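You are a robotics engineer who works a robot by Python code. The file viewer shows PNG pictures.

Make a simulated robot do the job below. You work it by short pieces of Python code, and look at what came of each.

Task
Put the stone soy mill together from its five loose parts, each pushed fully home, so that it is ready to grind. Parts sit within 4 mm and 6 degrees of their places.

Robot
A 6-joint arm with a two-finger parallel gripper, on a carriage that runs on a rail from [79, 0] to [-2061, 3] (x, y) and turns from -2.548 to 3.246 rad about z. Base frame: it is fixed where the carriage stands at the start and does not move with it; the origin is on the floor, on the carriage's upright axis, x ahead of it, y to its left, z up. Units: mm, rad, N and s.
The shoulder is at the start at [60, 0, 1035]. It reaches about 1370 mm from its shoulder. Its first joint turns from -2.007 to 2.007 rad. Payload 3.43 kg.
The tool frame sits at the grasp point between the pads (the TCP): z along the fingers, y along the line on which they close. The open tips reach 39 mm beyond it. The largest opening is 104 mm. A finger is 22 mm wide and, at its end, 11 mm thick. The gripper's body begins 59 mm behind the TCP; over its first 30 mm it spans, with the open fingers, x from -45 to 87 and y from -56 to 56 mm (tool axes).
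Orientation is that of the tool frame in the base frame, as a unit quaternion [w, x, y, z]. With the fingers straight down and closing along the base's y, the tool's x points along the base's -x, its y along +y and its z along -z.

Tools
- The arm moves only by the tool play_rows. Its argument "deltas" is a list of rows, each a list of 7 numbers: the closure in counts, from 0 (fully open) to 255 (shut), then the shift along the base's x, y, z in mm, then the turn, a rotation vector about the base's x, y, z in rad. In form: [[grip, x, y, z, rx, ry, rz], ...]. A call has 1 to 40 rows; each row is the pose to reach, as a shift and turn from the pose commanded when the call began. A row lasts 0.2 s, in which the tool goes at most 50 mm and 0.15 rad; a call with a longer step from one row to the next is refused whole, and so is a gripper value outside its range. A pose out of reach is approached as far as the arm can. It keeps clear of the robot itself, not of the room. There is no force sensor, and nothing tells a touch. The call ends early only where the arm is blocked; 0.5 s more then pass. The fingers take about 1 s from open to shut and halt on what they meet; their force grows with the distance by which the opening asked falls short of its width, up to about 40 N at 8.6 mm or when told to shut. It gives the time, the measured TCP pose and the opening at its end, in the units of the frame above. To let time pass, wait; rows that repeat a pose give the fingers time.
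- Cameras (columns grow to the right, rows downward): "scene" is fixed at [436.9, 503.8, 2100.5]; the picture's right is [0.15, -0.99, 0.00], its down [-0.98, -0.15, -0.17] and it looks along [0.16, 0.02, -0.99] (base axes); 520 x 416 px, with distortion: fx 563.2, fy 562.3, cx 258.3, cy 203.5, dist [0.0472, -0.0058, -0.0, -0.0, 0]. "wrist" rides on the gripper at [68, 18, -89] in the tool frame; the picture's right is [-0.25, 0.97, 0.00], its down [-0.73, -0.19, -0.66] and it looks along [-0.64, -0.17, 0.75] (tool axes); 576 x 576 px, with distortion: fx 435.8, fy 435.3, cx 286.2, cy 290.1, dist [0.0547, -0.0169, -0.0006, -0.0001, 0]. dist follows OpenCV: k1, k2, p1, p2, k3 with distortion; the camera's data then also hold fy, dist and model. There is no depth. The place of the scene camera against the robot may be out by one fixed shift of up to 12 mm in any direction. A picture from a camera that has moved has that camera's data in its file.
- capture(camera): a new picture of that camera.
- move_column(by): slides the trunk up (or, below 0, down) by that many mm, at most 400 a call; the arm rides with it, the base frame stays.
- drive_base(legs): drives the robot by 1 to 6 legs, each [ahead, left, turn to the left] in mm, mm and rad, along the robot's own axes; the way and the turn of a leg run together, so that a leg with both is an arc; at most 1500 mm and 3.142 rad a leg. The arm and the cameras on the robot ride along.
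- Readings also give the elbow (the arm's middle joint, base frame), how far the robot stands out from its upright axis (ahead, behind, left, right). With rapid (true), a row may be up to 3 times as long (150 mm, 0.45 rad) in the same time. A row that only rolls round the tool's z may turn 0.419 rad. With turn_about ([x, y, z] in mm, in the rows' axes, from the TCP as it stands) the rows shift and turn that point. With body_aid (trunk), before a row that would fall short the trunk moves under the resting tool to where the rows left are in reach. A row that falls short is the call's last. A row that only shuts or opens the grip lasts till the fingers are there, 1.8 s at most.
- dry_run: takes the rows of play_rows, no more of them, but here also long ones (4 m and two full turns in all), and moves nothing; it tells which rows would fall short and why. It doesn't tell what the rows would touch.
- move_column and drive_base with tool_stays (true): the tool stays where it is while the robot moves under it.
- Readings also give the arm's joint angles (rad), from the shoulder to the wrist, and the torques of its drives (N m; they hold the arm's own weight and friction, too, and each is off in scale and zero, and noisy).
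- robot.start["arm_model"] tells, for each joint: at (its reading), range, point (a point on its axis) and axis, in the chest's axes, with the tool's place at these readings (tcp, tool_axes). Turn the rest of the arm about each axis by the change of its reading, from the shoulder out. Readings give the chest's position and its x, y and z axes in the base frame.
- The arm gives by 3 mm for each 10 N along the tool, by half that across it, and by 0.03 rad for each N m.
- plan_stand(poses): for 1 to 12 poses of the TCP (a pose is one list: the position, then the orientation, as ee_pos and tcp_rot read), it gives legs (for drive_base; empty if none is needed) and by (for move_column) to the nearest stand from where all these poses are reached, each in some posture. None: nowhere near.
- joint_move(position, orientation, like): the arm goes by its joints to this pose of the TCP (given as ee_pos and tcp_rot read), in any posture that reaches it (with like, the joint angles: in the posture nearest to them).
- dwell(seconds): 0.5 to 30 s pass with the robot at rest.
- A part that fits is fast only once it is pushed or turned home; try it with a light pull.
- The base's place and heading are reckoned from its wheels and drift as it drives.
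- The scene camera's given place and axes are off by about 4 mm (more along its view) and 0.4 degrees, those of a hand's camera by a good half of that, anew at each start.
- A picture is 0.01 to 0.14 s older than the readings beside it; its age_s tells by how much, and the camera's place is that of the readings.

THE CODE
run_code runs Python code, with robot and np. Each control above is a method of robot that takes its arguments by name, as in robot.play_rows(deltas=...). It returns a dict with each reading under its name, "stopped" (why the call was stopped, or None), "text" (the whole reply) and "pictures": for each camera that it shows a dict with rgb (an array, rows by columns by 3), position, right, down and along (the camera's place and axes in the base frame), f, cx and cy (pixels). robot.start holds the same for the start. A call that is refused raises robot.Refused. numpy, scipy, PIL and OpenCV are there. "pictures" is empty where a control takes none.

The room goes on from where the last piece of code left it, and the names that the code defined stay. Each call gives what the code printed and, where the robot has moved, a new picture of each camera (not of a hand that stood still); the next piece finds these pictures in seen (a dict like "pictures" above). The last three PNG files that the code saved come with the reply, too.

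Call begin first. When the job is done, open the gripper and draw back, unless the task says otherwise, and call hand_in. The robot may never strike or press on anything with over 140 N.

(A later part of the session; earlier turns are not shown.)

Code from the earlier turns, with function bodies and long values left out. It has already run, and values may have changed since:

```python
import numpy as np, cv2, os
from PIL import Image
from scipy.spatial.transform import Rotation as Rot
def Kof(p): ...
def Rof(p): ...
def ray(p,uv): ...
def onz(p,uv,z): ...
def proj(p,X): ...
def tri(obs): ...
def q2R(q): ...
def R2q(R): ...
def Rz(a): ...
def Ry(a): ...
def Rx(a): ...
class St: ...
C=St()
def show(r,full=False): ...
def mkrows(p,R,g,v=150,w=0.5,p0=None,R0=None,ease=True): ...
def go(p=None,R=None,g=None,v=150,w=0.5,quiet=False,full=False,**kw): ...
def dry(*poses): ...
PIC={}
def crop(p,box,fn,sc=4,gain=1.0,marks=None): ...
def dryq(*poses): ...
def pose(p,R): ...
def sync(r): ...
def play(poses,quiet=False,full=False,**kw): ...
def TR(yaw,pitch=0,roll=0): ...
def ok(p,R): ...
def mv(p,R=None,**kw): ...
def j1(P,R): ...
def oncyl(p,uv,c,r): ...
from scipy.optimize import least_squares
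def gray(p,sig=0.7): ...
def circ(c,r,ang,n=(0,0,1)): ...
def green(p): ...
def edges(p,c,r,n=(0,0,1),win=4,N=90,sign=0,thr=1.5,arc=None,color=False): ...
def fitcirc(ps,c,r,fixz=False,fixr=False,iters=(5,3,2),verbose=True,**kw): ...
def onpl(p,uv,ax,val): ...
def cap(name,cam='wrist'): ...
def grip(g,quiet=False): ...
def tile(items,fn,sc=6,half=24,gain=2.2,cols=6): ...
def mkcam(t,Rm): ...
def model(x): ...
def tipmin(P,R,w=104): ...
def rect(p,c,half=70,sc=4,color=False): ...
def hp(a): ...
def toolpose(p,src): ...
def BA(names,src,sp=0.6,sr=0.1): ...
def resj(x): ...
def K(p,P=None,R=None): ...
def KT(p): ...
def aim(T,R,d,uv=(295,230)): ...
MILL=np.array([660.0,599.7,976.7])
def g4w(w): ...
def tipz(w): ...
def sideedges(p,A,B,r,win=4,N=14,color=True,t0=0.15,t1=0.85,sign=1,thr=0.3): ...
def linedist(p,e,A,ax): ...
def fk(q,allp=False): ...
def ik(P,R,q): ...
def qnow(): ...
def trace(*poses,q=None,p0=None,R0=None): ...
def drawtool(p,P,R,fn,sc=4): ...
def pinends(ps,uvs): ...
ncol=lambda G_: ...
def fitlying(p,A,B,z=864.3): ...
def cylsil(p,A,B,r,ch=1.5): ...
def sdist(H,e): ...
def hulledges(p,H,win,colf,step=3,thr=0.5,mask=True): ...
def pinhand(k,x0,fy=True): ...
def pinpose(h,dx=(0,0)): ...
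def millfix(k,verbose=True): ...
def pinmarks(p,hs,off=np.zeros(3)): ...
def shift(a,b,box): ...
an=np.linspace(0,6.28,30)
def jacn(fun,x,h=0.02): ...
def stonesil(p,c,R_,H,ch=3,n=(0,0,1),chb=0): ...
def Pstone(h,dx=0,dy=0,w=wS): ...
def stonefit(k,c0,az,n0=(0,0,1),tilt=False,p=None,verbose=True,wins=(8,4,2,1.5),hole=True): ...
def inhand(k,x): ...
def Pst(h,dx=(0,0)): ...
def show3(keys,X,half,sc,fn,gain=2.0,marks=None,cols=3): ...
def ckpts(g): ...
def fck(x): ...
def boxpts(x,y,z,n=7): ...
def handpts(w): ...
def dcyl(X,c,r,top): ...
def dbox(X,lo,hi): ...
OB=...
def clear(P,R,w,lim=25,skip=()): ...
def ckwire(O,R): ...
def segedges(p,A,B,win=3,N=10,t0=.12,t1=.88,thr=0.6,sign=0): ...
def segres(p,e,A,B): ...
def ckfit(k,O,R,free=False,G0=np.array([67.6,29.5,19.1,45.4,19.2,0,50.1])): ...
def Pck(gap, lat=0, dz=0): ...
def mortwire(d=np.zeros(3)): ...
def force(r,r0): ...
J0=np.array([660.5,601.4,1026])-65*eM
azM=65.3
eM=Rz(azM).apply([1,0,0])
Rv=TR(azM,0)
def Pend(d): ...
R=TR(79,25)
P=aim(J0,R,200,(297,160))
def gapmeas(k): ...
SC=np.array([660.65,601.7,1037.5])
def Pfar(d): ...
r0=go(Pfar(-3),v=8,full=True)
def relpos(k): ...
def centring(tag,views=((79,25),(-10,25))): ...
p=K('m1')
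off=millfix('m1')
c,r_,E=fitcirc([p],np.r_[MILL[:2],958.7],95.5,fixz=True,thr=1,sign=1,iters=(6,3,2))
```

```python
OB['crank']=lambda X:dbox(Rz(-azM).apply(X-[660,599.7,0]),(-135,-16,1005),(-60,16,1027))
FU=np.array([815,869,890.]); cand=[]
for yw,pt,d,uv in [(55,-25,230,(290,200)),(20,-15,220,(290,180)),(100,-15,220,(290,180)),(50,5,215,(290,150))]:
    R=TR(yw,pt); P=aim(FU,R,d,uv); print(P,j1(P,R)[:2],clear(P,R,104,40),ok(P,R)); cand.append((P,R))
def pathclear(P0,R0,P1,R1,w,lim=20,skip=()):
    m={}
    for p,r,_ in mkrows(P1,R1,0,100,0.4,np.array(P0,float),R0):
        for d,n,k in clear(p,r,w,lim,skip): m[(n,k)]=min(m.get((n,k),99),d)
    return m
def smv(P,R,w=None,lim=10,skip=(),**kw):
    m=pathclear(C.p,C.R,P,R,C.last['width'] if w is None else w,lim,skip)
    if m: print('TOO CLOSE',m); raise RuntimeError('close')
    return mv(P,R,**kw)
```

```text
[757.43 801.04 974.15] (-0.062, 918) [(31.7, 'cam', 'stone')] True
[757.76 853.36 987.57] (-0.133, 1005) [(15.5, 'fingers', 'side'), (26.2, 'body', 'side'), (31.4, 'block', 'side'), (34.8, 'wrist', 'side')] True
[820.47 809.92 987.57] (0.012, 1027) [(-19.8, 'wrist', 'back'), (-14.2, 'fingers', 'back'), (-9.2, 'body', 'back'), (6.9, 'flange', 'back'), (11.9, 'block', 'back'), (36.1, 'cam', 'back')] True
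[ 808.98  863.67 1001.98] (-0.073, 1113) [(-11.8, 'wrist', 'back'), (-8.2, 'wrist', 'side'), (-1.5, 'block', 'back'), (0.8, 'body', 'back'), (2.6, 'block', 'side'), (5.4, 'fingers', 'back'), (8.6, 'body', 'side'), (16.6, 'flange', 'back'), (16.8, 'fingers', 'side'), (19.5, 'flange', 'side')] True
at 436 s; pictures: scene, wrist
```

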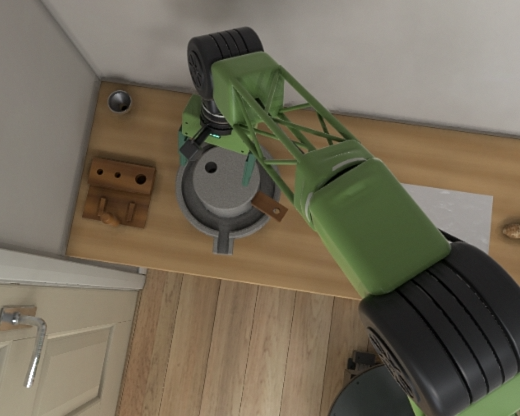

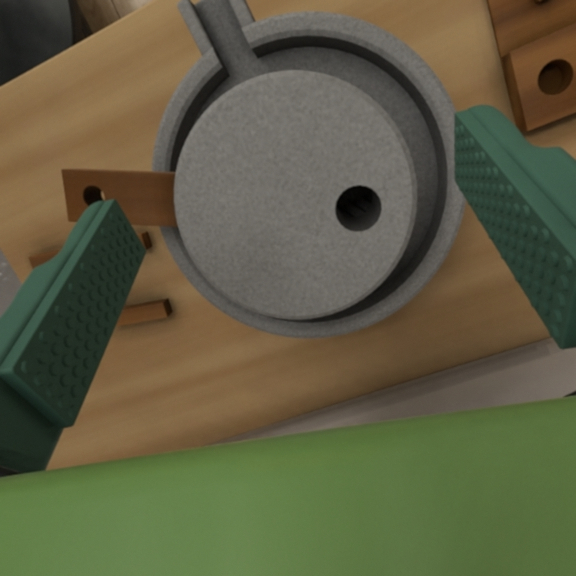

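```python
smv([720,740,1130],TR(40,0))
views=[(48,0,240,(290,260)),(15,-8,235,(290,270)),(55,-25,230,(290,200)),(85,-8,235,(290,290))]
for i,(yw,pt,d,uv) in enumerate(views):
    R=TR(yw,pt); P=aim(FU,R,d,uv); m=pathclear(C.p,C.R,P,R,104,18); print(P,j1(P,R)[:2],m)
    if m or ok(P,R) is not True: print('skip'); continue
    mv(P,R,v=100); cap('fu%d'%i)
fus=[k for k in ['fu0','fu1','fu2','fu3'] if k in PIC]
show3(fus,FU,65,5,'a.png',2.2,cols=2)
```

```text
t 438.8 pos [719.4, 740.9, 1131.7] err [-0.6  0.9  1.7] rerr(deg) [-0.23  0.28 -0.01] w 103.4 stop None
[752.19 823.58 994.75] (-0.09, 1027) {}
t 441.2 pos [750.3, 824.4, 994.9] err [-1.89  0.82  0.15] rerr(deg) [ 0.15 -0.06 -0.2 ] w 103.4 stop None
[723.96 861.86 975.81] (-0.153, 1013) {('fingers', 'side'): 6.8, ('body', 'side'): 15.2, ('wrist', 'side'): 15.0}
skip
[757.43 801.04 974.15] (-0.061, 918) {}
t 442.8 pos [756.2, 800.9, 974.9] err [-1.23 -0.14  0.75] rerr(deg) [-0.09 -0.02 -0.15] w 103.4 stop None
[787.82 774.24 967.87] (-0.012, 986) {}
t 444.9 pos [787.2, 774.7, 968.9] err [-0.62  0.46  1.03] rerr(deg) [-0.04  0.03 -0.12] w 103.4 stop None
at 445 s; pictures: scene, wrist, a.png
```

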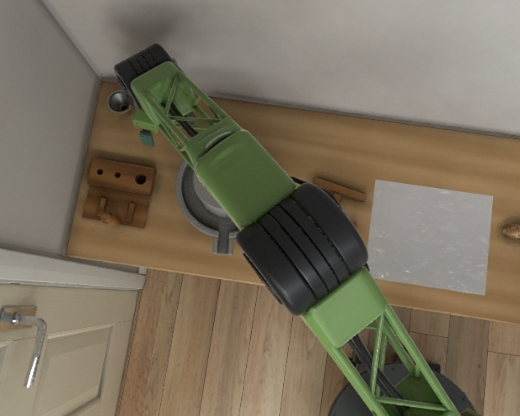

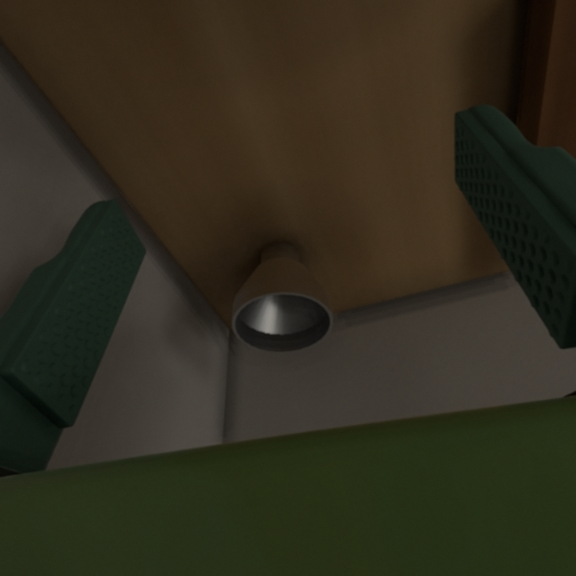

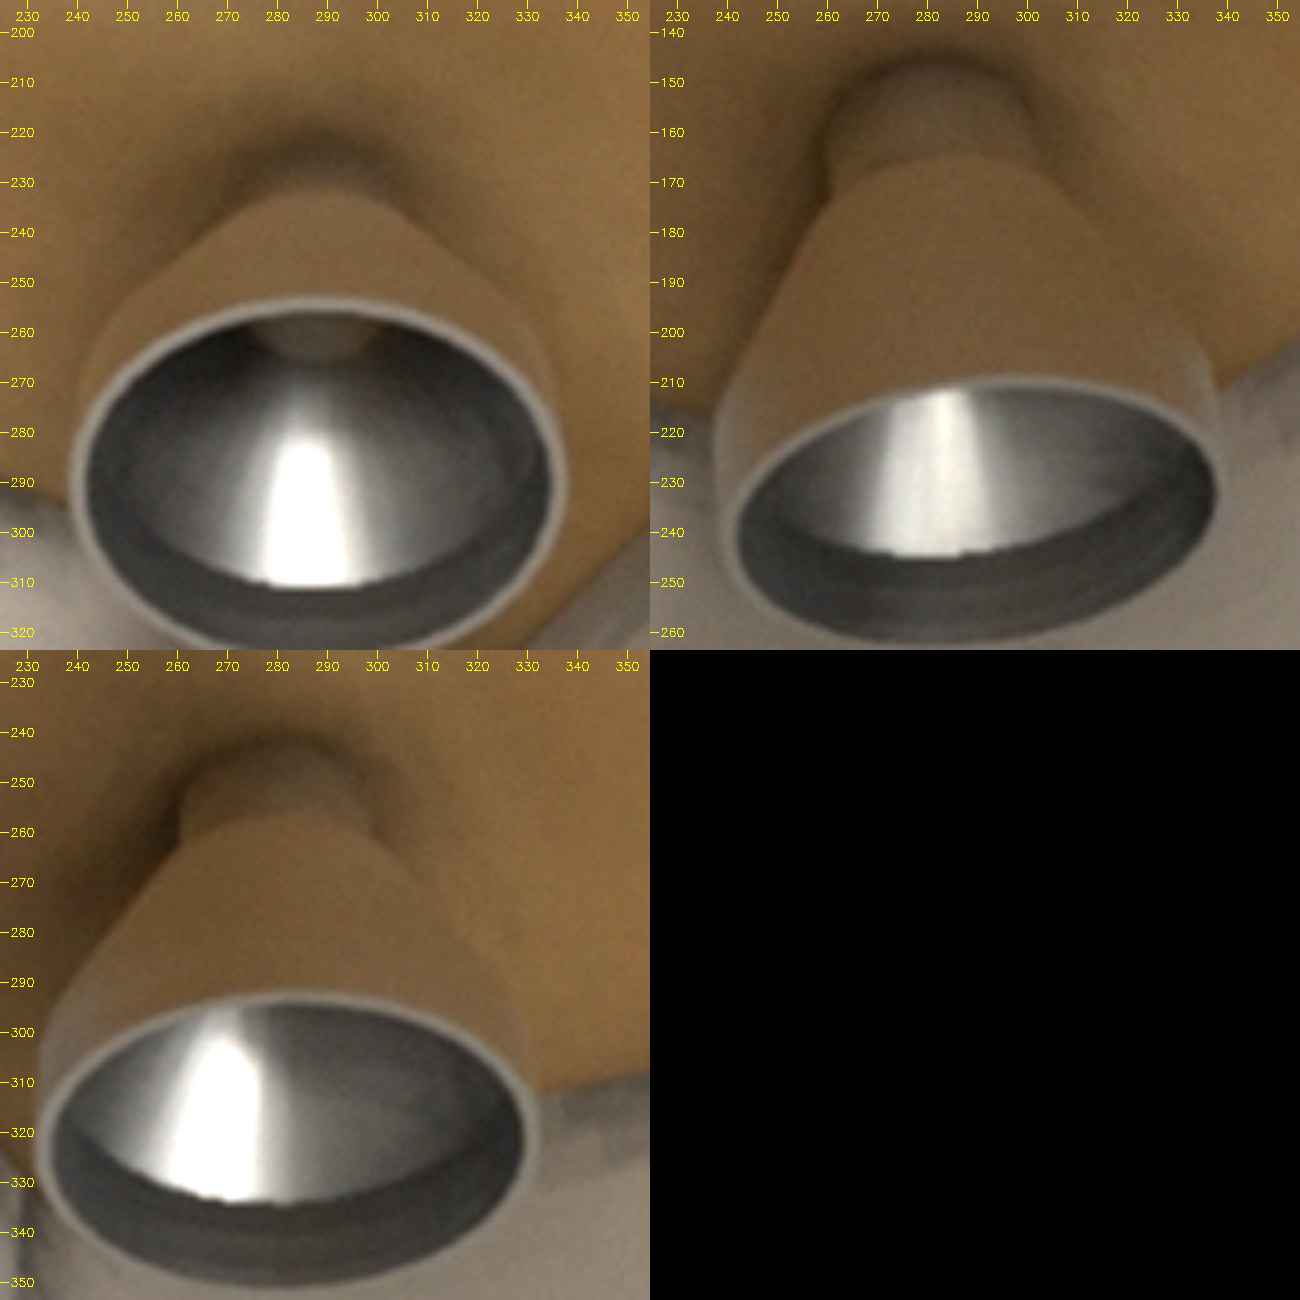

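```python
ps=[K(k) for k in fus]
X,res=tri(list(zip(ps,[(288.5,292),(289.5,236),(282,324)]))); print(X,res)
cU,rU,E=fitcirc(ps,X,22.5,sign=1,iters=(6,3,2))
for p in ps: fitcirc([p],cU,rU,sign=1,fixz=True,iters=(3,2))
def funwire(c,prof,n=(0,0,1)): return np.vstack([circ(np.array(c)-h*np.array(n),r,np.linspace(0,6.28,40),n) for h,r in prof])
H_=cU[2]-858.3; print('height',H_)
prof=[(0,24),(11,24),(H_-16,11),(H_,11)]
show3(fus+['cg0'],FU,65,5,'a.png',2.2,marks=funwire(cU,prof),cols=2)
```

```text
[821.66 872.29 907.99] [array([ 0.1, -0.4]), array([0.6, 1.2]), array([-0.4, -1.1])]
c [821.11 871.6  909.9 ] D 48.64 n [90, 84, 85] mad 0.07
c [821.13 871.63 909.9 ] D 48.43 n [90] mad 0.07
c [821.1  871.42 909.9 ] D 48.92 n [84] mad 0.07
c [821.11 871.66 909.9 ] D 48.66 n [85] mad 0.04
height 51.60111026538766
at 445 s; pictures: a.png
```

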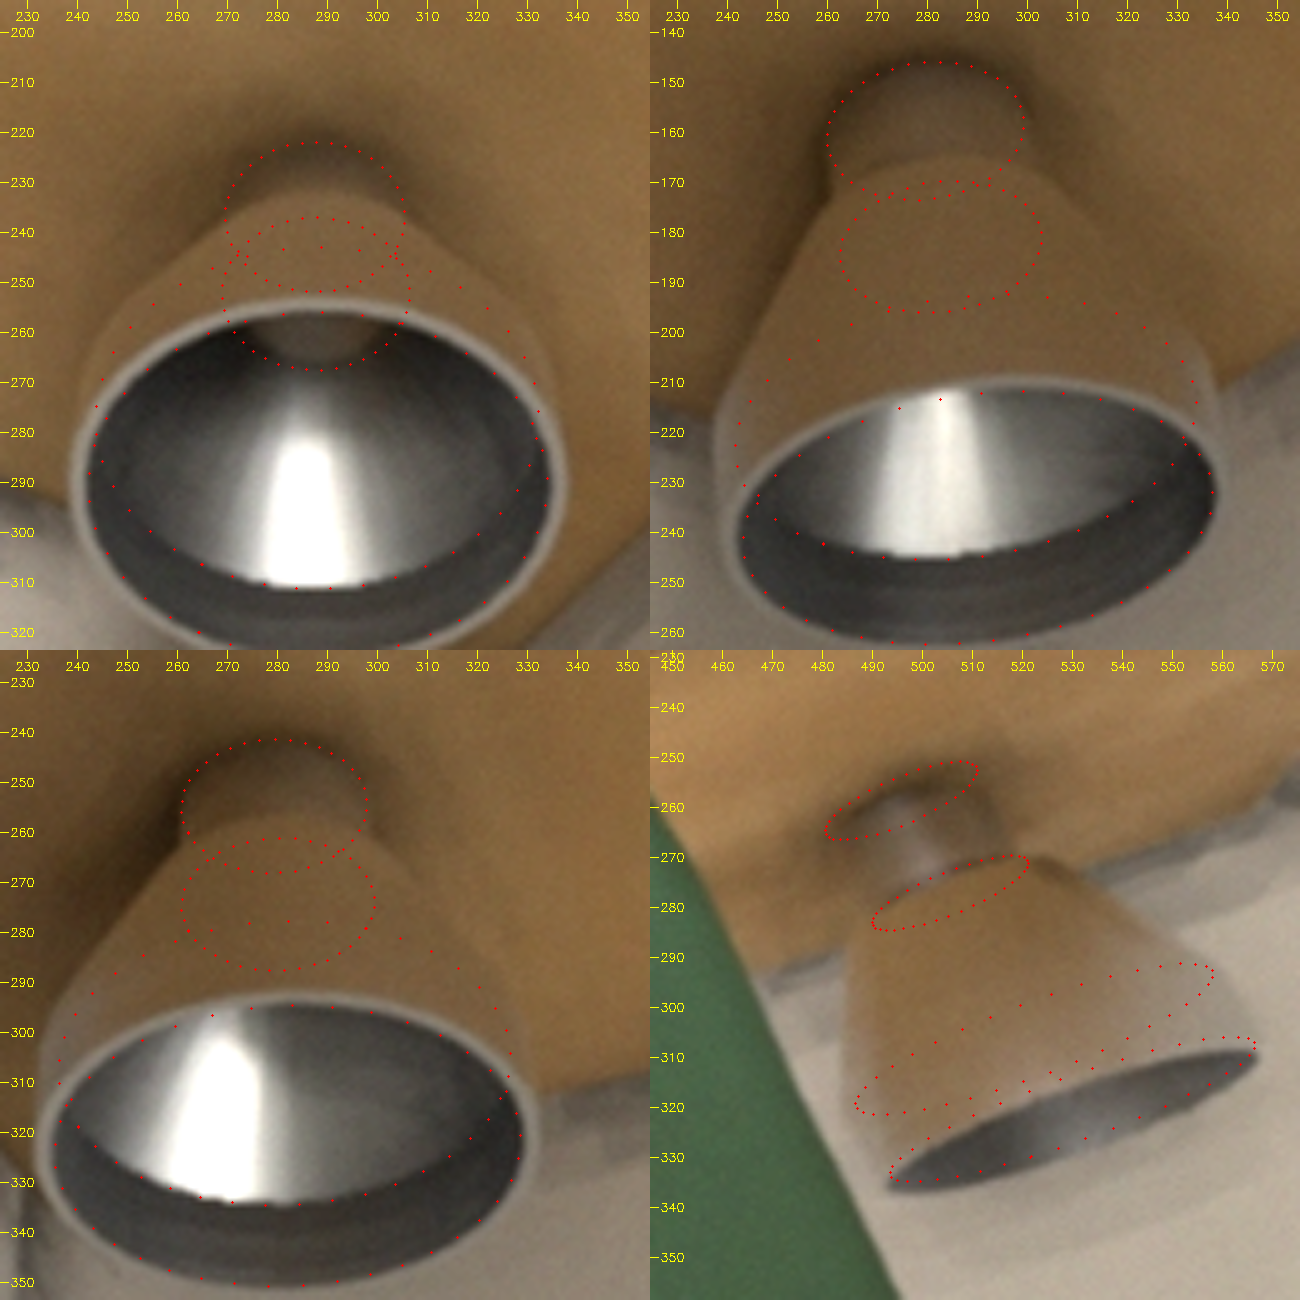

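```python
FUc=np.array([821.1,871.6,909.9]); OB['funnel']=lambda X:dcyl(X,FUc,26,910)
gp_=np.array([0,0,tipz(52)-13])
for yw in (20,30,35,40,50):
    R=TR(yw,-25); P=FUc-[0,0,5.7]-R.apply(gp_); print(yw,clear(P,R,64,30,('funnel','counter')))
RF=TR(35,-25); PF=FUc-[0,0,5.7]-RF.apply(gp_); bk=-RF.apply([0,0,1])
grip(g4w(64),True); smv(PF+80*bk,RF,v=100); smv(PF+35*bk,RF,v=50,lim=5); p=K(cap('fu4')); c,r_,E=fitcirc([p],FUc,24.3,sign=1,iters=(6,3,2),fixr=True); c2,r_,E=fitcirc([p],FUc,24.3,sign=1,iters=(6,3,2),fixz=True); print(RF.inv().apply(c-FUc))
```

```text
20 [(14.1, 'body', 'side'), (19.1, 'fingers', 'side'), (19.8, 'block', 'side'), (25.8, 'fingers', 'back')]
30 [(19.3, 'body', 'side'), (20.0, 'fingers', 'side'), (20.2, 'fingers', 'back'), (21.5, 'block', 'side'), (24.9, 'block', 'back')]
35 [(17.8, 'fingers', 'back'), (20.8, 'fingers', 'side'), (22.0, 'block', 'back'), (22.5, 'body', 'side'), (22.9, 'block', 'side'), (28.6, 'body', 'back')]
40 [(15.7, 'fingers', 'back'), (19.4, 'block', 'back'), (21.9, 'fingers', 'side'), (24.3, 'body', 'back'), (24.6, 'block', 'side'), (25.9, 'body', 'side')]
50 [(12.4, 'fingers', 'back'), (15.1, 'block', 'back'), (16.4, 'body', 'back'), (25.2, 'fingers', 'side'), (28.9, 'block', 'side')]
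t 448.8 pos [785.7, 849.3, 991.7] err [-2.03  1.06  0.15] rerr(deg) [-0.03  0.18 -0.19] w 63.3 stop None
t 450.3 pos [802.9, 859.0, 952.1] err [-0.41 -0.15  1.33] rerr(deg) [ 0.23  0.12 -0.12] w 63.3 stop None
c [820.27 869.91 910.55] D 48.60 n [90] mad 0.03
c [821.01 870.27 909.9 ] D 48.94 n [90] mad 0.03
[ 1.22 -0.91 -1.28]
at 450 s; pictures: scene, wrist
```

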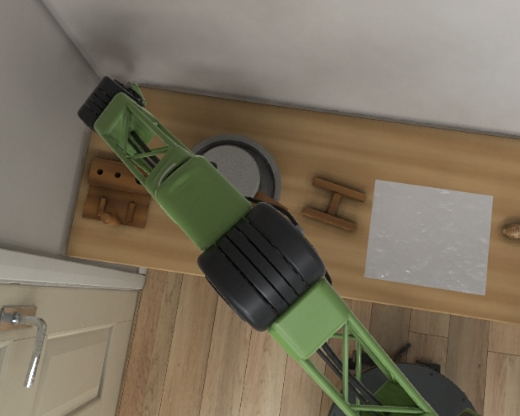

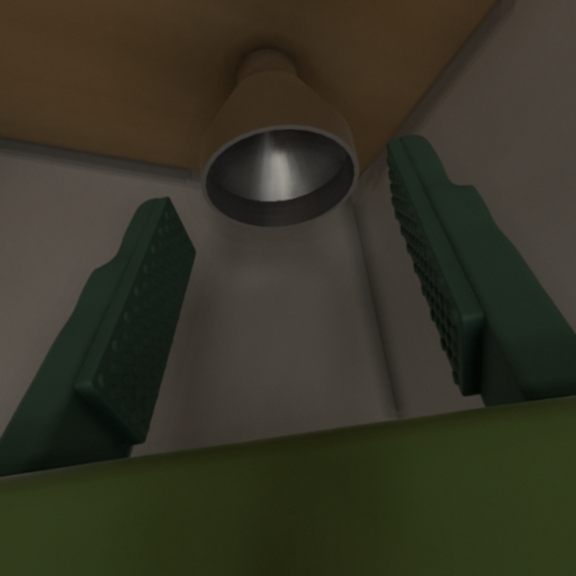

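```python
PF=PF+[-0.3,-1.2,0]; FUc=FUc+[-0.3,-1.2,0]
go(PF+12*bk,v=30); go(PF,v=15,full=True); p=K(cap('fu5')); c,r_,E=fitcirc([p],FUc,24.4,sign=1,iters=(6,3,2),fixz=True); print(RF.inv().apply(c-FUc))
play([(PF,RF,g4w(w)) for w in (58,54,52,50,47,45,45,45)],full=True); cap('fu6')
go(PF+[-2,-2,25],v=25); cap('fu7')
def funfit(k,c0,n0):
    p=KT(PIC[k]); x=np.zeros(5); u=np.cross(n0,[0,1,0]); u/=np.linalg.norm(u); v=np.cross(n0,u)
    geo=lambda x:(c0+x[:3],Rot.from_rotvec(np.radians(x[3]*u+x[4]*v)).apply(n0))
    for w in (6,3,2):
        c,n=geo(x); e=edges(p,c,24.4,n,win=w,sign=1,N=120)
        def fun(x):
            c,n=geo(x); d=ray(p,e); X=p['position']+d*(((c-p['position'])@n)/(d@n))[:,None]; return np.r_[(np.linalg.norm(X-c,axis=1)-24.4)/0.1,x[:3]/3,x[3:]/3]
        so=least_squares(fun,x,loss='soft_l1'); x=so.x
    c,n=geo(x); print(k,'rim centre',c,'axis',np.round(n,3),'tilt',x[3:],'n',len(e),'res %.2f'%np.abs(so.fun).mean(),'spout end',c-51.6*n); return c,n
c0=RF.inv().apply(FUc-PF); n0=RF.inv().apply([0,0,1]); print(c0,c0-51.6*n0)
for k in ['fu5','fu6','fu7']: FHc,FHn=funfit(k,c0,n0)
Image.fromarray(np.hstack([crop(PIC[k],(170,90,400,330),None,3,2.3,proj(KT(PIC[k]),funwire(c0,[(0,24.4),(38,13.5),(51.6,11)],n0))) for k in ['fu5','fu7']])).save('a.png')
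```

```text
t 451.7 pos [809.6, 863.2, 930.2] err [-1.38 -0.32  0.28] rerr(deg) [ 0.23  0.12 -0.12] w 63.3 stop None
t 453.0 pos [814.6, 867.6, 919.5] err [-0.53  1.17  0.45] rerr(deg) [ 0.23  0.12 -0.12] w 63.3 stop None
   q [-0.093, 1.009, 0.0, 1.23, -0.239, 0.492, 0.463] tau [0.48, -82.03, -0.83, -14.17, -0.15, -0.61, 0.16] elbow [493.9, 512.7, 1363.3] chest [65.5, 0.4, 1034.5]
c [820.68 870.5  909.9 ] D 48.97 n [87] mad 0.04
[ 0.04  0.15 -0.02]
t 455.4 pos [814.6, 867.5, 919.5] err [-0.53  1.07  0.45] rerr(deg) [ 0.23  0.12 -0.12] w 49.3 stop None
   q [-0.093, 1.009, 0.0, 1.23, -0.239, 0.492, 0.463] tau [0.2, -81.51, -0.77, -13.56, -0.12, -0.42, 0.19] elbow [493.9, 512.7, 1363.3] chest [65.4, 0.4, 1034.5]
t 457.4 pos [811.9, 864.5, 945.3] err [-1.23  0.07  1.25] rerr(deg) [ 0.23  0.12 -0.12] w 49.3 stop None
[-2.41  0.   11.21] [19.4   0.   57.98]
fu5 rim centre [-2.04  0.23 10.69] axis [-0.42 -0.   -0.91] tilt [-0.12 -0.11] n 116 res 0.40 spout end [19.86  0.33 57.41]
fu6 rim centre [-1.92 -0.1  10.26] axis [-0.42 -0.   -0.91] tilt [-0.11 -0.07] n 97 res 0.39 spout end [19.95 -0.   57.  ]
fu7 rim centre [-1.77 -0.05 10.04] axis [-0.42 -0.   -0.91] tilt [-0.14 -0.16] n 82 res 0.43 spout end [20.17  0.07 56.75]
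at 457 s; pictures: scene, wrist, a.png
```

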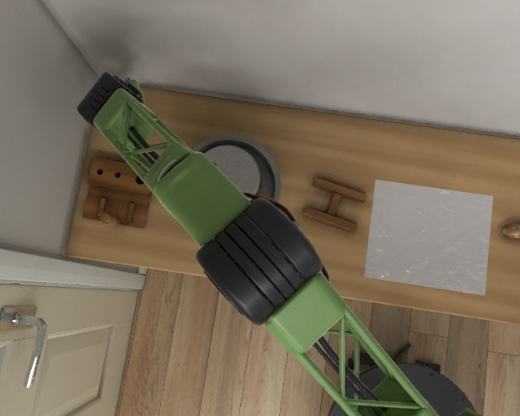

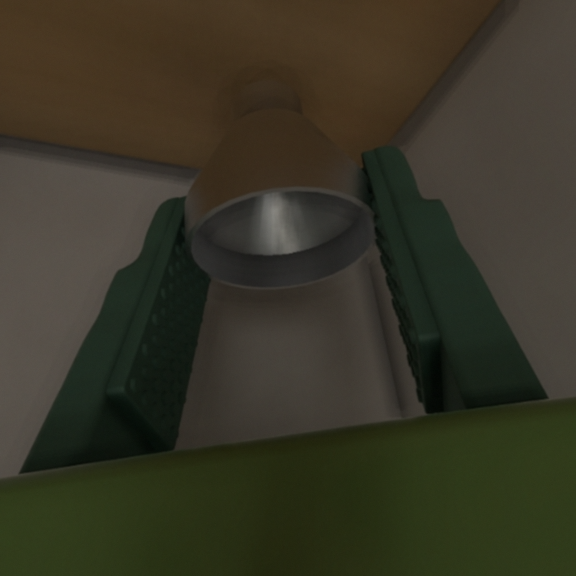

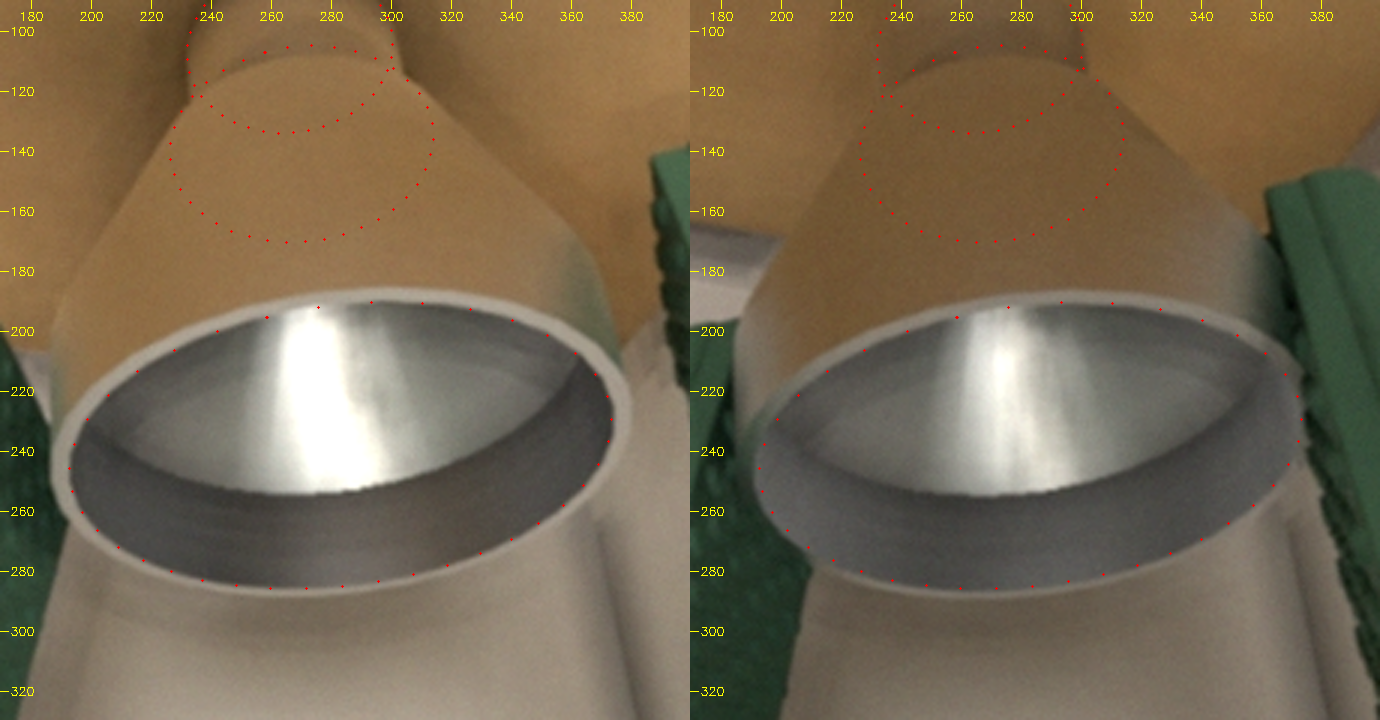

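```python
SE=np.array([19.8,0,57.4]); FH2=np.array([675.1,631.2,1037.3]); del OB['funnel']
def Pfu(h,d=(0,0)): return FH2+[d[0],d[1],h]-RF.apply(SE)
path=[(PF+[-25,-25,70],RF),([770,810,Pfu(35)[2]],RF),(Pfu(35),RF),(Pfu(-14),RF)]; trace(*path)
for a,b in path[:3]: smv(a,b,v=110)
cap('fv0'); go(Pfu(8),v=25,full=True); p=K(cap('fv1')); funfit('fv1',c0,n0)
xs=stonefit('fv0',[660.5,599.7,1037.3],azM,wins=(4,2,1.5))
for k in ['fv0','fv1']: c,r_,E=fitcirc([K(k)],FH2,11.75,sign=1,fixz=True,iters=(5,3,2),arc=(110,290))
Image.fromarray(np.hstack([crop(PIC[k],(190,0,350,180),None,4,2.3,np.vstack([proj(K(k),circ(FH2,11.75,an)),proj(KT(PIC[k]),circ(SE,11,an,n0))])) for k in ['fv0','fv1']])).save('a.png')
```

```text
end [-0.1   0.9   1.32 -0.24  0.51  0.46] min|j5| 0.51 j1 range -0.1 -0.09  
end [-0.09  0.74  1.34 -0.19  0.65  0.4 ] min|j5| 0.52 j1 range -0.1 -0.09  
end [-0.04  0.49  1.87 -0.26  0.36  0.44] min|j5| 0.36 j1 range -0.09 -0.04  
end [-0.04  0.54  1.91 -0.34  0.28  0.53] min|j5| 0.28 j1 range -0.04 -0.04  
t 458.8 pos [789.3, 840.9, 990.3] err [-0.83 -0.53  1.25] rerr(deg) [ 0.19  0.25 -0.14] w 49.3 stop None
t 460.8 pos [769.9, 811.4, 1133.0] err [-0.1   1.4   0.31] rerr(deg) [ 0.19  0.25 -0.14] w 49.3 stop None
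t 463.4 pos [668.4, 630.3, 1133.3] err [-1.53  2.72  0.61] rerr(deg) [ 0.19  0.25 -0.14] w 49.3 stop None
t 465.1 pos [668.6, 628.0, 1106.5] err [-1.33  0.42  0.81] rerr(deg) [ 0.2   0.11 -0.01] w 49.3 stop None
   q [-0.038, 0.517, 0.0, 1.894, -0.291, 0.318, 0.48] tau [0.32, -56.55, -0.59, -12.48, -0.21, -0.63, 0.26] elbow [364.2, 324.1, 1611.3] chest [65.5, 0.4, 1034.5]
fv1 rim centre [-1.99 -0.06 10.28] axis [-0.42 -0.   -0.91] tilt [-0.18  0.17] n 82 res 0.72 spout end [19.67  0.1  57.11]
  stone [ 660.82  598.6  1037.48] az 65.4 tilt [-0.  0.] n 60 72 mad 0.11
c [ 675.4   630.21 1037.3 ] D 23.57 n [56] mad 0.02
c [ 674.13  629.98 1037.3 ] D 23.53 n [90] mad 0.02
at 465 s; pictures: scene, wrist, a.png
```

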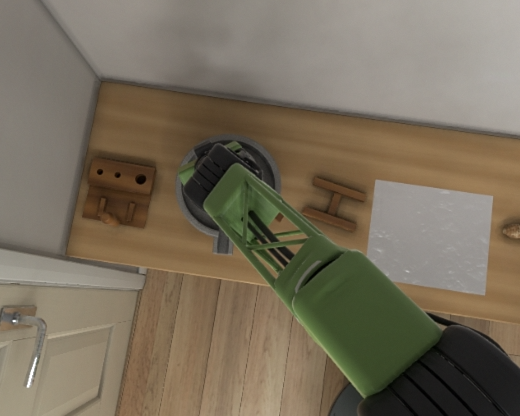

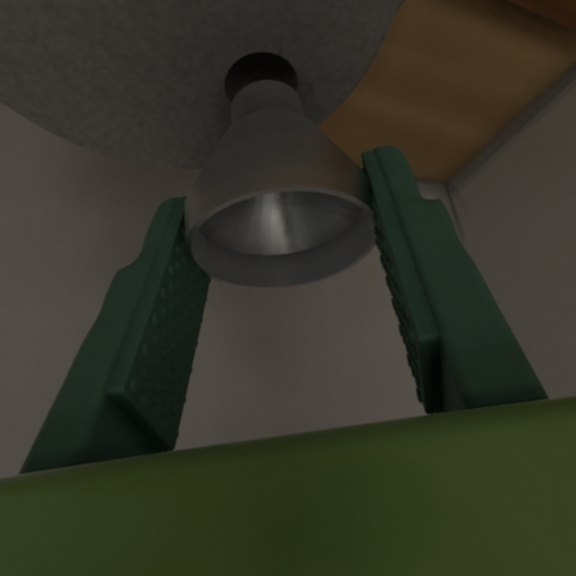

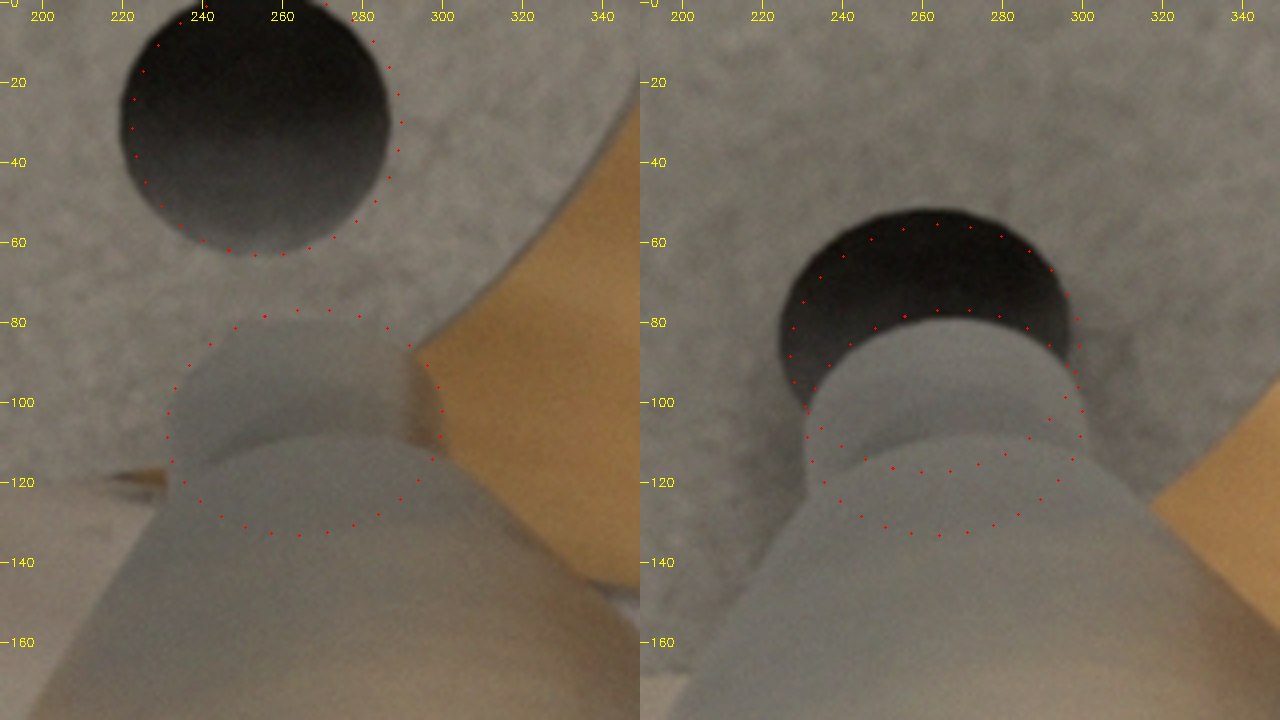

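```python
D=np.array([-1.0,-1.2]); r0=go(Pfu(2.5,D),v=8,full=True); cap('fv2'); c,r_,E=fitcirc([K('fv2')],FH2+[*D,0],11.75,sign=1,fixz=True,fixr=True,iters=(3,2),arc=(125,285))
D=D*0.3+0.7*(c-FH2)[:2]; print(D); ims=[crop(PIC['fv2'],(200,40,340,170),None,3,2.3)]
for i,h in enumerate([-1,-4,-8,-12,-14,-16,-18]):
    r=go(Pfu(h,D),v=8,full=True); k='fv%d'%(i+3); cap(k); Fz=force(r,r0); print('   h',h,'force',Fz); ims.append(crop(PIC[k],(200,40,340,170),None,3,2.3))
    if Fz[2]<-6: break
funfit(k,c0,n0)
while len(ims)<8: ims.append(ims[0]*0)
Image.fromarray(np.vstack([np.hstack(ims[:4]),np.hstack(ims[4:])])).save('a.png')
```

```text
t 466.2 pos [669.1, 626.6, 1100.8] err [0.17 0.22 0.61] rerr(deg) [ 0.14  0.12 -0.28] w 49.3 stop None
   q [-0.038, 0.52, 0.0, 1.901, -0.3, 0.307, 0.489] tau [0.44, -56.7, -0.75, -13.07, -0.12, -0.54, 0.15] elbow [365.8, 326.1, 1610.9] chest [65.5, 0.4, 1034.5]
c [ 673.88  629.86 1037.3 ] D 23.50 n [90] mad 0.02
[-1.15 -1.3 ]
t 467.3 pos [667.3, 626.6, 1098.4] err [-1.47  0.32  1.71] rerr(deg) [ 0.16 -0.02 -0.15] w 49.3 stop None
   q [-0.038, 0.522, 0.0, 1.906, -0.309, 0.3, 0.497] tau [0.45, -55.35, -0.36, -12.68, -0.27, -0.65, 0.2] elbow [367.3, 328.2, 1605.9] chest [65.4, 0.3, 1034.5]
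   h -1 force [ 0.91  0.68 -1.72]
t 467.8 pos [668.0, 626.6, 1097.4] err [-0.77  0.32  3.71] rerr(deg) [ 0.15  0.   -0.18] w 49.3 stop None
   q [-0.038, 0.524, 0.0, 1.908, -0.316, 0.295, 0.506] tau [0.38, -52.96, 0.08, -9.99, 0.06, 0.06, 0.13] elbow [368.0, 324.0, 1609.3] chest [65.4, 0.3, 1034.6]
   h -4 force [-1.27 -0.96 -4.93]
t 468.8 pos [667.4, 627.0, 1090.7] err [-1.37  0.72  1.01] rerr(deg) [ 0.05 -0.06 -0.17] w 49.3 stop None
   q [-0.04, 0.531, 0.0, 1.911, -0.332, 0.286, 0.522] tau [-1.6, -55.54, -0.17, -11.38, 0.09, -0.04, 0.22] elbow [369.0, 330.0, 1608.6] chest [65.6, 0.5, 1034.5]
   h -8 force [-3.6  -0.2  -1.41]
t 469.7 pos [667.5, 627.5, 1087.4] err [-1.27  1.22  1.71] rerr(deg) [ 0.19 -0.13 -0.15] w 49.3 stop None
   q [-0.038, 0.532, 0.0, 1.915, -0.339, 0.279, 0.527] tau [0.42, -56.46, -0.55, -10.14, -0.05, 0.02, 0.2] elbow [366.8, 332.7, 1605.9] chest [65.6, 0.4, 1034.5]
   h -12 force [-2.68 -2.52 -1.03]
t 470.4 pos [667.9, 627.2, 1084.0] err [-0.87  0.92  0.31] rerr(deg) [ 0.05 -0.06 -0.17] w 49.3 stop None
   q [-0.04, 0.536, 0.0, 1.916, -0.344, 0.276, 0.534] tau [-1.24, -56.82, 0.39, -10.86, -0.2, -0.12, 0.21] elbow [371.6, 332.2, 1607.1] chest [65.6, 0.5, 1034.5]
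   h -14 force [-3.63 -1.14 -0.28]
t 471.1 pos [669.0, 627.6, 1083.2] err [0.23 1.32 1.51] rerr(deg) [ 0.19 -0.13 -0.15] w 49.3 stop None
   q [-0.038, 0.538, 0.0, 1.918, -0.349, 0.269, 0.539] tau [0.35, -55.75, 0.06, -10.14, -0.14, 0.25, 0.26] elbow [369.6, 334.7, 1604.2] chest [65.6, 0.4, 1034.5]
   h -16 force [-2.75 -2.82 -1.56]
t 471.7 pos [667.7, 626.9, 1081.6] err [-1.07  0.62  1.91] rerr(deg) [ 0.05 -0.06 -0.17] w 49.3 stop None
   q [-0.038, 0.539, 0.0, 1.918, -0.353, 0.269, 0.543] tau [-0.73, -55.83, -0.35, -10.85, 0.04, -0.08, 0.19] elbow [370.0, 336.9, 1603.4] chest [65.6, 0.4, 1034.5]
   h -18 force [-3.07 -1.   -1.39]
fv9 rim centre [-1.95 -0.07 10.23] axis [-0.42 -0.   -0.91] tilt [-0.18  0.12] n 82 res 0.59 spout end [19.76  0.09 57.05]
at 472 s; pictures: scene, wrist, a.png
```

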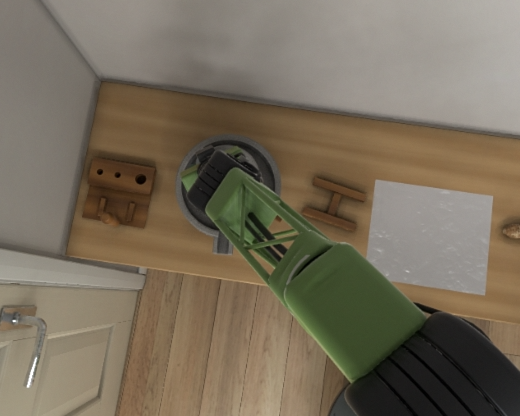

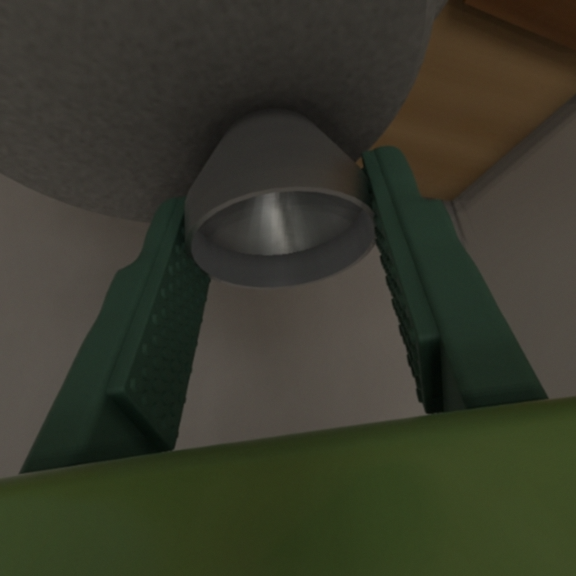

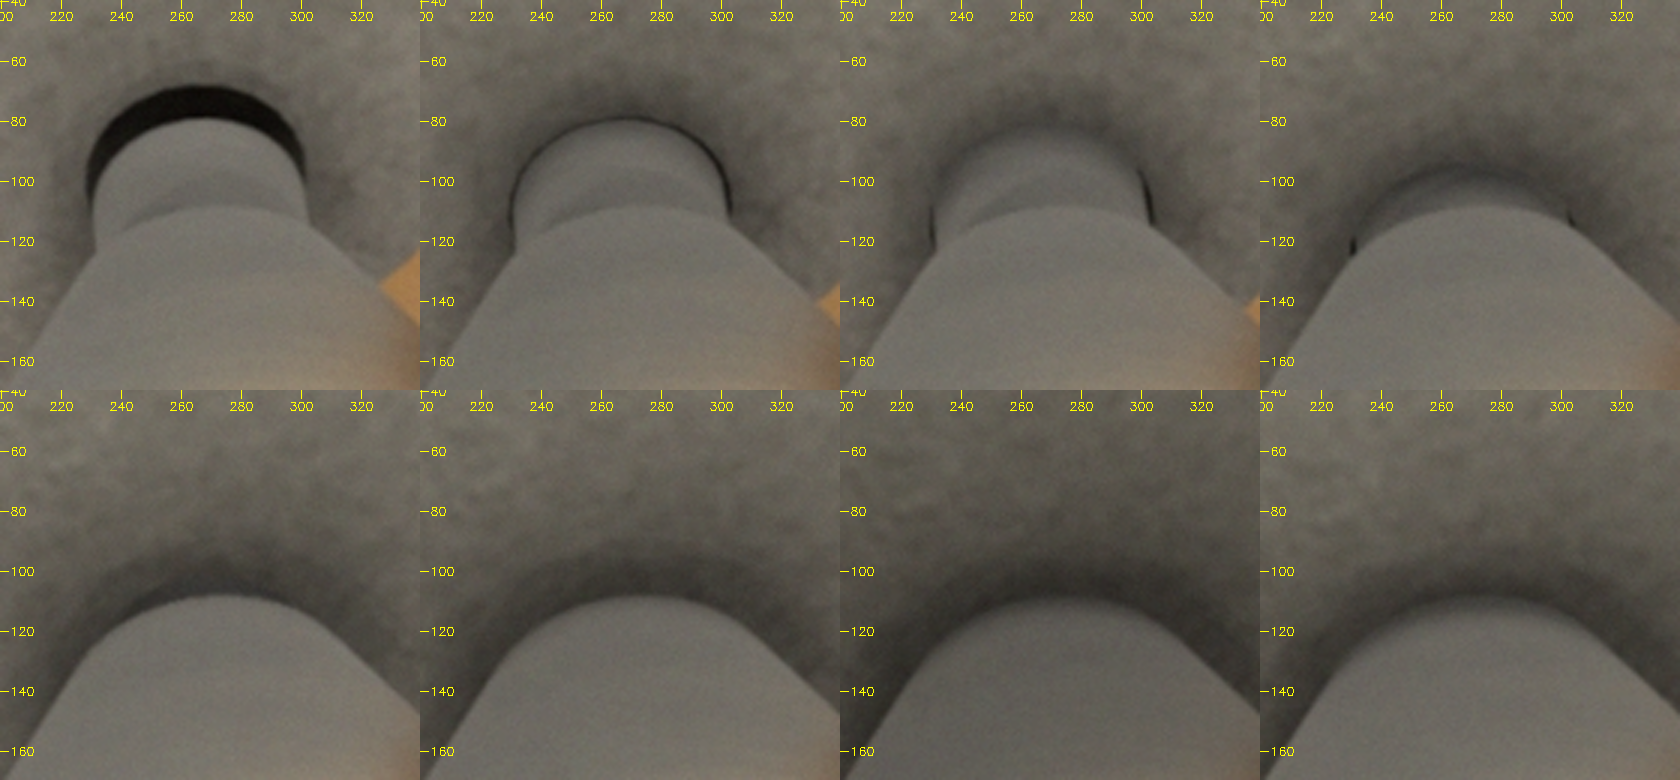

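```python
D=D+[0.5,0.3]
for i,h in enumerate([-19.5,-21,-22.5,-24]):
    r=go(Pfu(h,D),v=6,full=True); k='fw%d'%i; cap(k); Fz=force(r,r0); print('   h',h,'force',Fz,'stone shift',shift('fv9',k,(60,10,200,130)))
    if Fz[2]<-12: break
funfit(k,c0,n0)
```

```text
t 472.2 pos [667.7, 626.9, 1081.6] err [-1.57  0.32  3.41] rerr(deg) [ 0.05 -0.06 -0.17] w 49.3 stop None
   q [-0.038, 0.541, 0.0, 1.918, -0.347, 0.271, 0.538] tau [0.02, -53.73, -0.28, -10.25, -0.56, -0.31, 0.62] elbow [370.0, 336.9, 1603.4] chest [65.4, 0.3, 1034.5]
   h -19.5 force [-0.36 -0.33 -4.19] stone shift [-0.12  1.15]
t 472.7 pos [667.8, 626.9, 1081.5] err [-1.47  0.32  4.81] rerr(deg) [ 0.16 -0.02 -0.15] w 49.3 stop None
   q [-0.038, 0.541, 0.0, 1.918, -0.344, 0.271, 0.534] tau [0.47, -48.76, 0.1, -7.83, 0.22, 0.28, 0.08] elbow [373.9, 332.3, 1603.3] chest [65.3, 0.2, 1034.6]
   h -21 force [ -1.01  -0.55 -10.26] stone shift [-0.06  0.94]
t 473.3 pos [667.7, 626.9, 1081.5] err [-1.57  0.32  6.31] rerr(deg) [ 0.16 -0.02 -0.15] w 49.3 stop None
   q [-0.038, 0.541, 0.0, 1.918, -0.347, 0.269, 0.538] tau [-0.61, -44.95, -0.53, -5.74, 0.15, 0.89, 0.18] elbow [373.9, 332.3, 1603.3] chest [65.2, 0.1, 1034.6]
   h -22.5 force [ -2.45  -0.67 -14.7 ] stone shift [-0.11  1.11]
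fw2 rim centre [-1.98 -0.07 10.28] axis [-0.42 -0.   -0.91] tilt [-0.17  0.11] n 82 res 0.60 spout end [19.73  0.08 57.08]
at 473 s; pictures: scene, wrist
```

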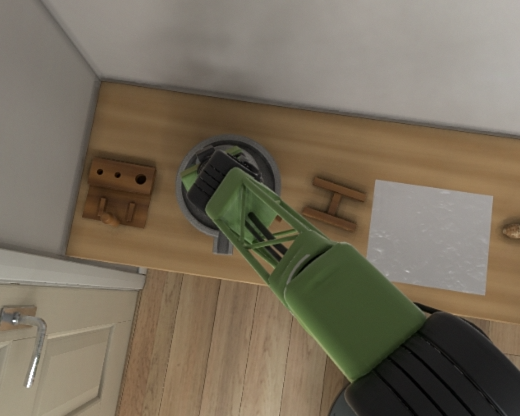

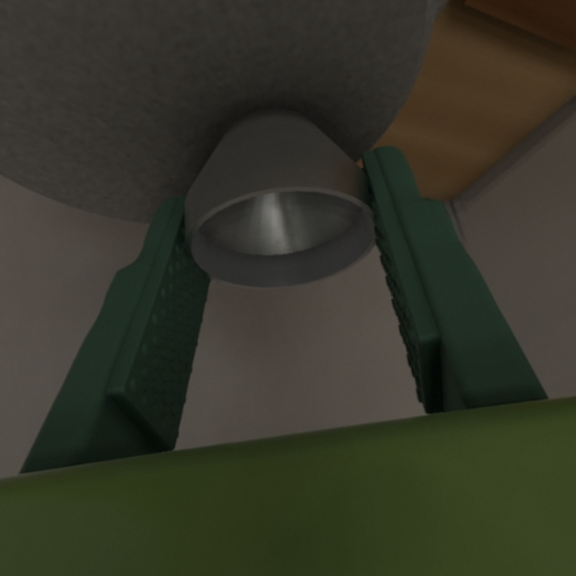

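```python
go(Pfu(-18.7,D),v=6,full=True); P_=C.p.copy(); play([(P_,RF,g4w(w)) for w in (47,50,53,57,62,66,66,66)]); p=K(cap('fw5'))
go(P_+45*bk,v=25); p=K(cap('fw6')); c,r_,E=fitcirc([K('fw5'),K('fw6')],FH2+[-1,-1,33.5],24.4,sign=1,iters=(6,3,2))
OB['funnel2']=lambda X:dcyl(X,FH2,27,1073)
go(C.p+[0,0,40],g=0)
PGc=np.array([556.9,837.8,915.])
smv([540,700,1130],TR(45,-10))
for i,(yw,pt,d,uv) in enumerate([(60,-20,230,(290,230)),(20,-8,240,(290,220)),(110,-12,240,(290,220)),(45,8,215,(290,170))]):
    R=TR(yw,pt); P=aim(PGc,R,d,uv); m=pathclear(C.p,C.R,P,R,104,14); print(P,j1(P,R)[:2],m)
    if m or ok(P,R) is not True: print('skip'); continue
    mv(P,R,v=100); cap('pg%d'%i)
pgs=[k for k in ['pg0','pg1','pg2','pg3'] if k in PIC]
show3(pgs,PGc,110,3,'a.png',2.0,cols=2)
```

```text
t 474.5 pos [667.8, 626.9, 1081.5] err [-1.47  0.32  2.51] rerr(deg) [ 0.2   0.11 -0.01] w 49.3 stop None
   q [-0.038, 0.541, 0.0, 1.916, -0.342, 0.272, 0.532] tau [-0.62, -54.94, -0.17, -11.28, -0.08, -0.17, 0.36] elbow [373.0, 336.7, 1602.9] chest [65.4, 0.3, 1034.4]
t 476.7 pos [667.5, 628.4, 1079.4] err [-1.77  1.82  0.41] rerr(deg) [ 0.2   0.11 -0.01] w 65.7 stop None
t 479.3 pos [652.9, 615.4, 1120.6] err [-0.8  -0.27  0.83] rerr(deg) [ 0.2   0.11 -0.01] w 65.7 stop None
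c [ 673.44  629.77 1072.35] D 48.53 n [88, 90] mad 0.08
t 480.2 pos [652.6, 616.4, 1159.4] err [-1.1   0.73 -0.37] rerr(deg) [ 0.2   0.11 -0.01] w 103.7 stop None
t 481.9 pos [538.6, 700.2, 1132.1] err [-1.4  0.2  2.1] rerr(deg) [ 0.05  0.09 -0.04] w 103.7 stop None
[501.77 765.42 994.72] (-0.283, 767) {}
t 484.2 pos [500.5, 765.1, 996.7] err [-1.27 -0.32  1.98] rerr(deg) [ 0.05 -0.07  0.1 ] w 103.7 stop None
[ 483.21  823.4  1022.77] (-0.356, 869) {}
t 486.4 pos [482.1, 823.2, 1024.5] err [-1.11 -0.2   1.73] rerr(deg) [ 0.19  0.23 -0.13] w 103.7 stop None
[ 573.81  757.21 1017.34] (-0.159, 849) {}
t 490.2 pos [573.5, 758.4, 1019.7] err [-0.31  1.19  2.36] rerr(deg) [-0.03  0.34  0.1 ] w 103.7 stop None
[ 547.14  832.7  1024.65] (-0.263, 954) {}
t 493.2 pos [546.4, 833.6, 1026.3] err [-0.74  0.9   1.65] rerr(deg) [0.21 0.04 0.15] w 103.7 stop None
at 493 s; pictures: scene, wrist, a.png
```

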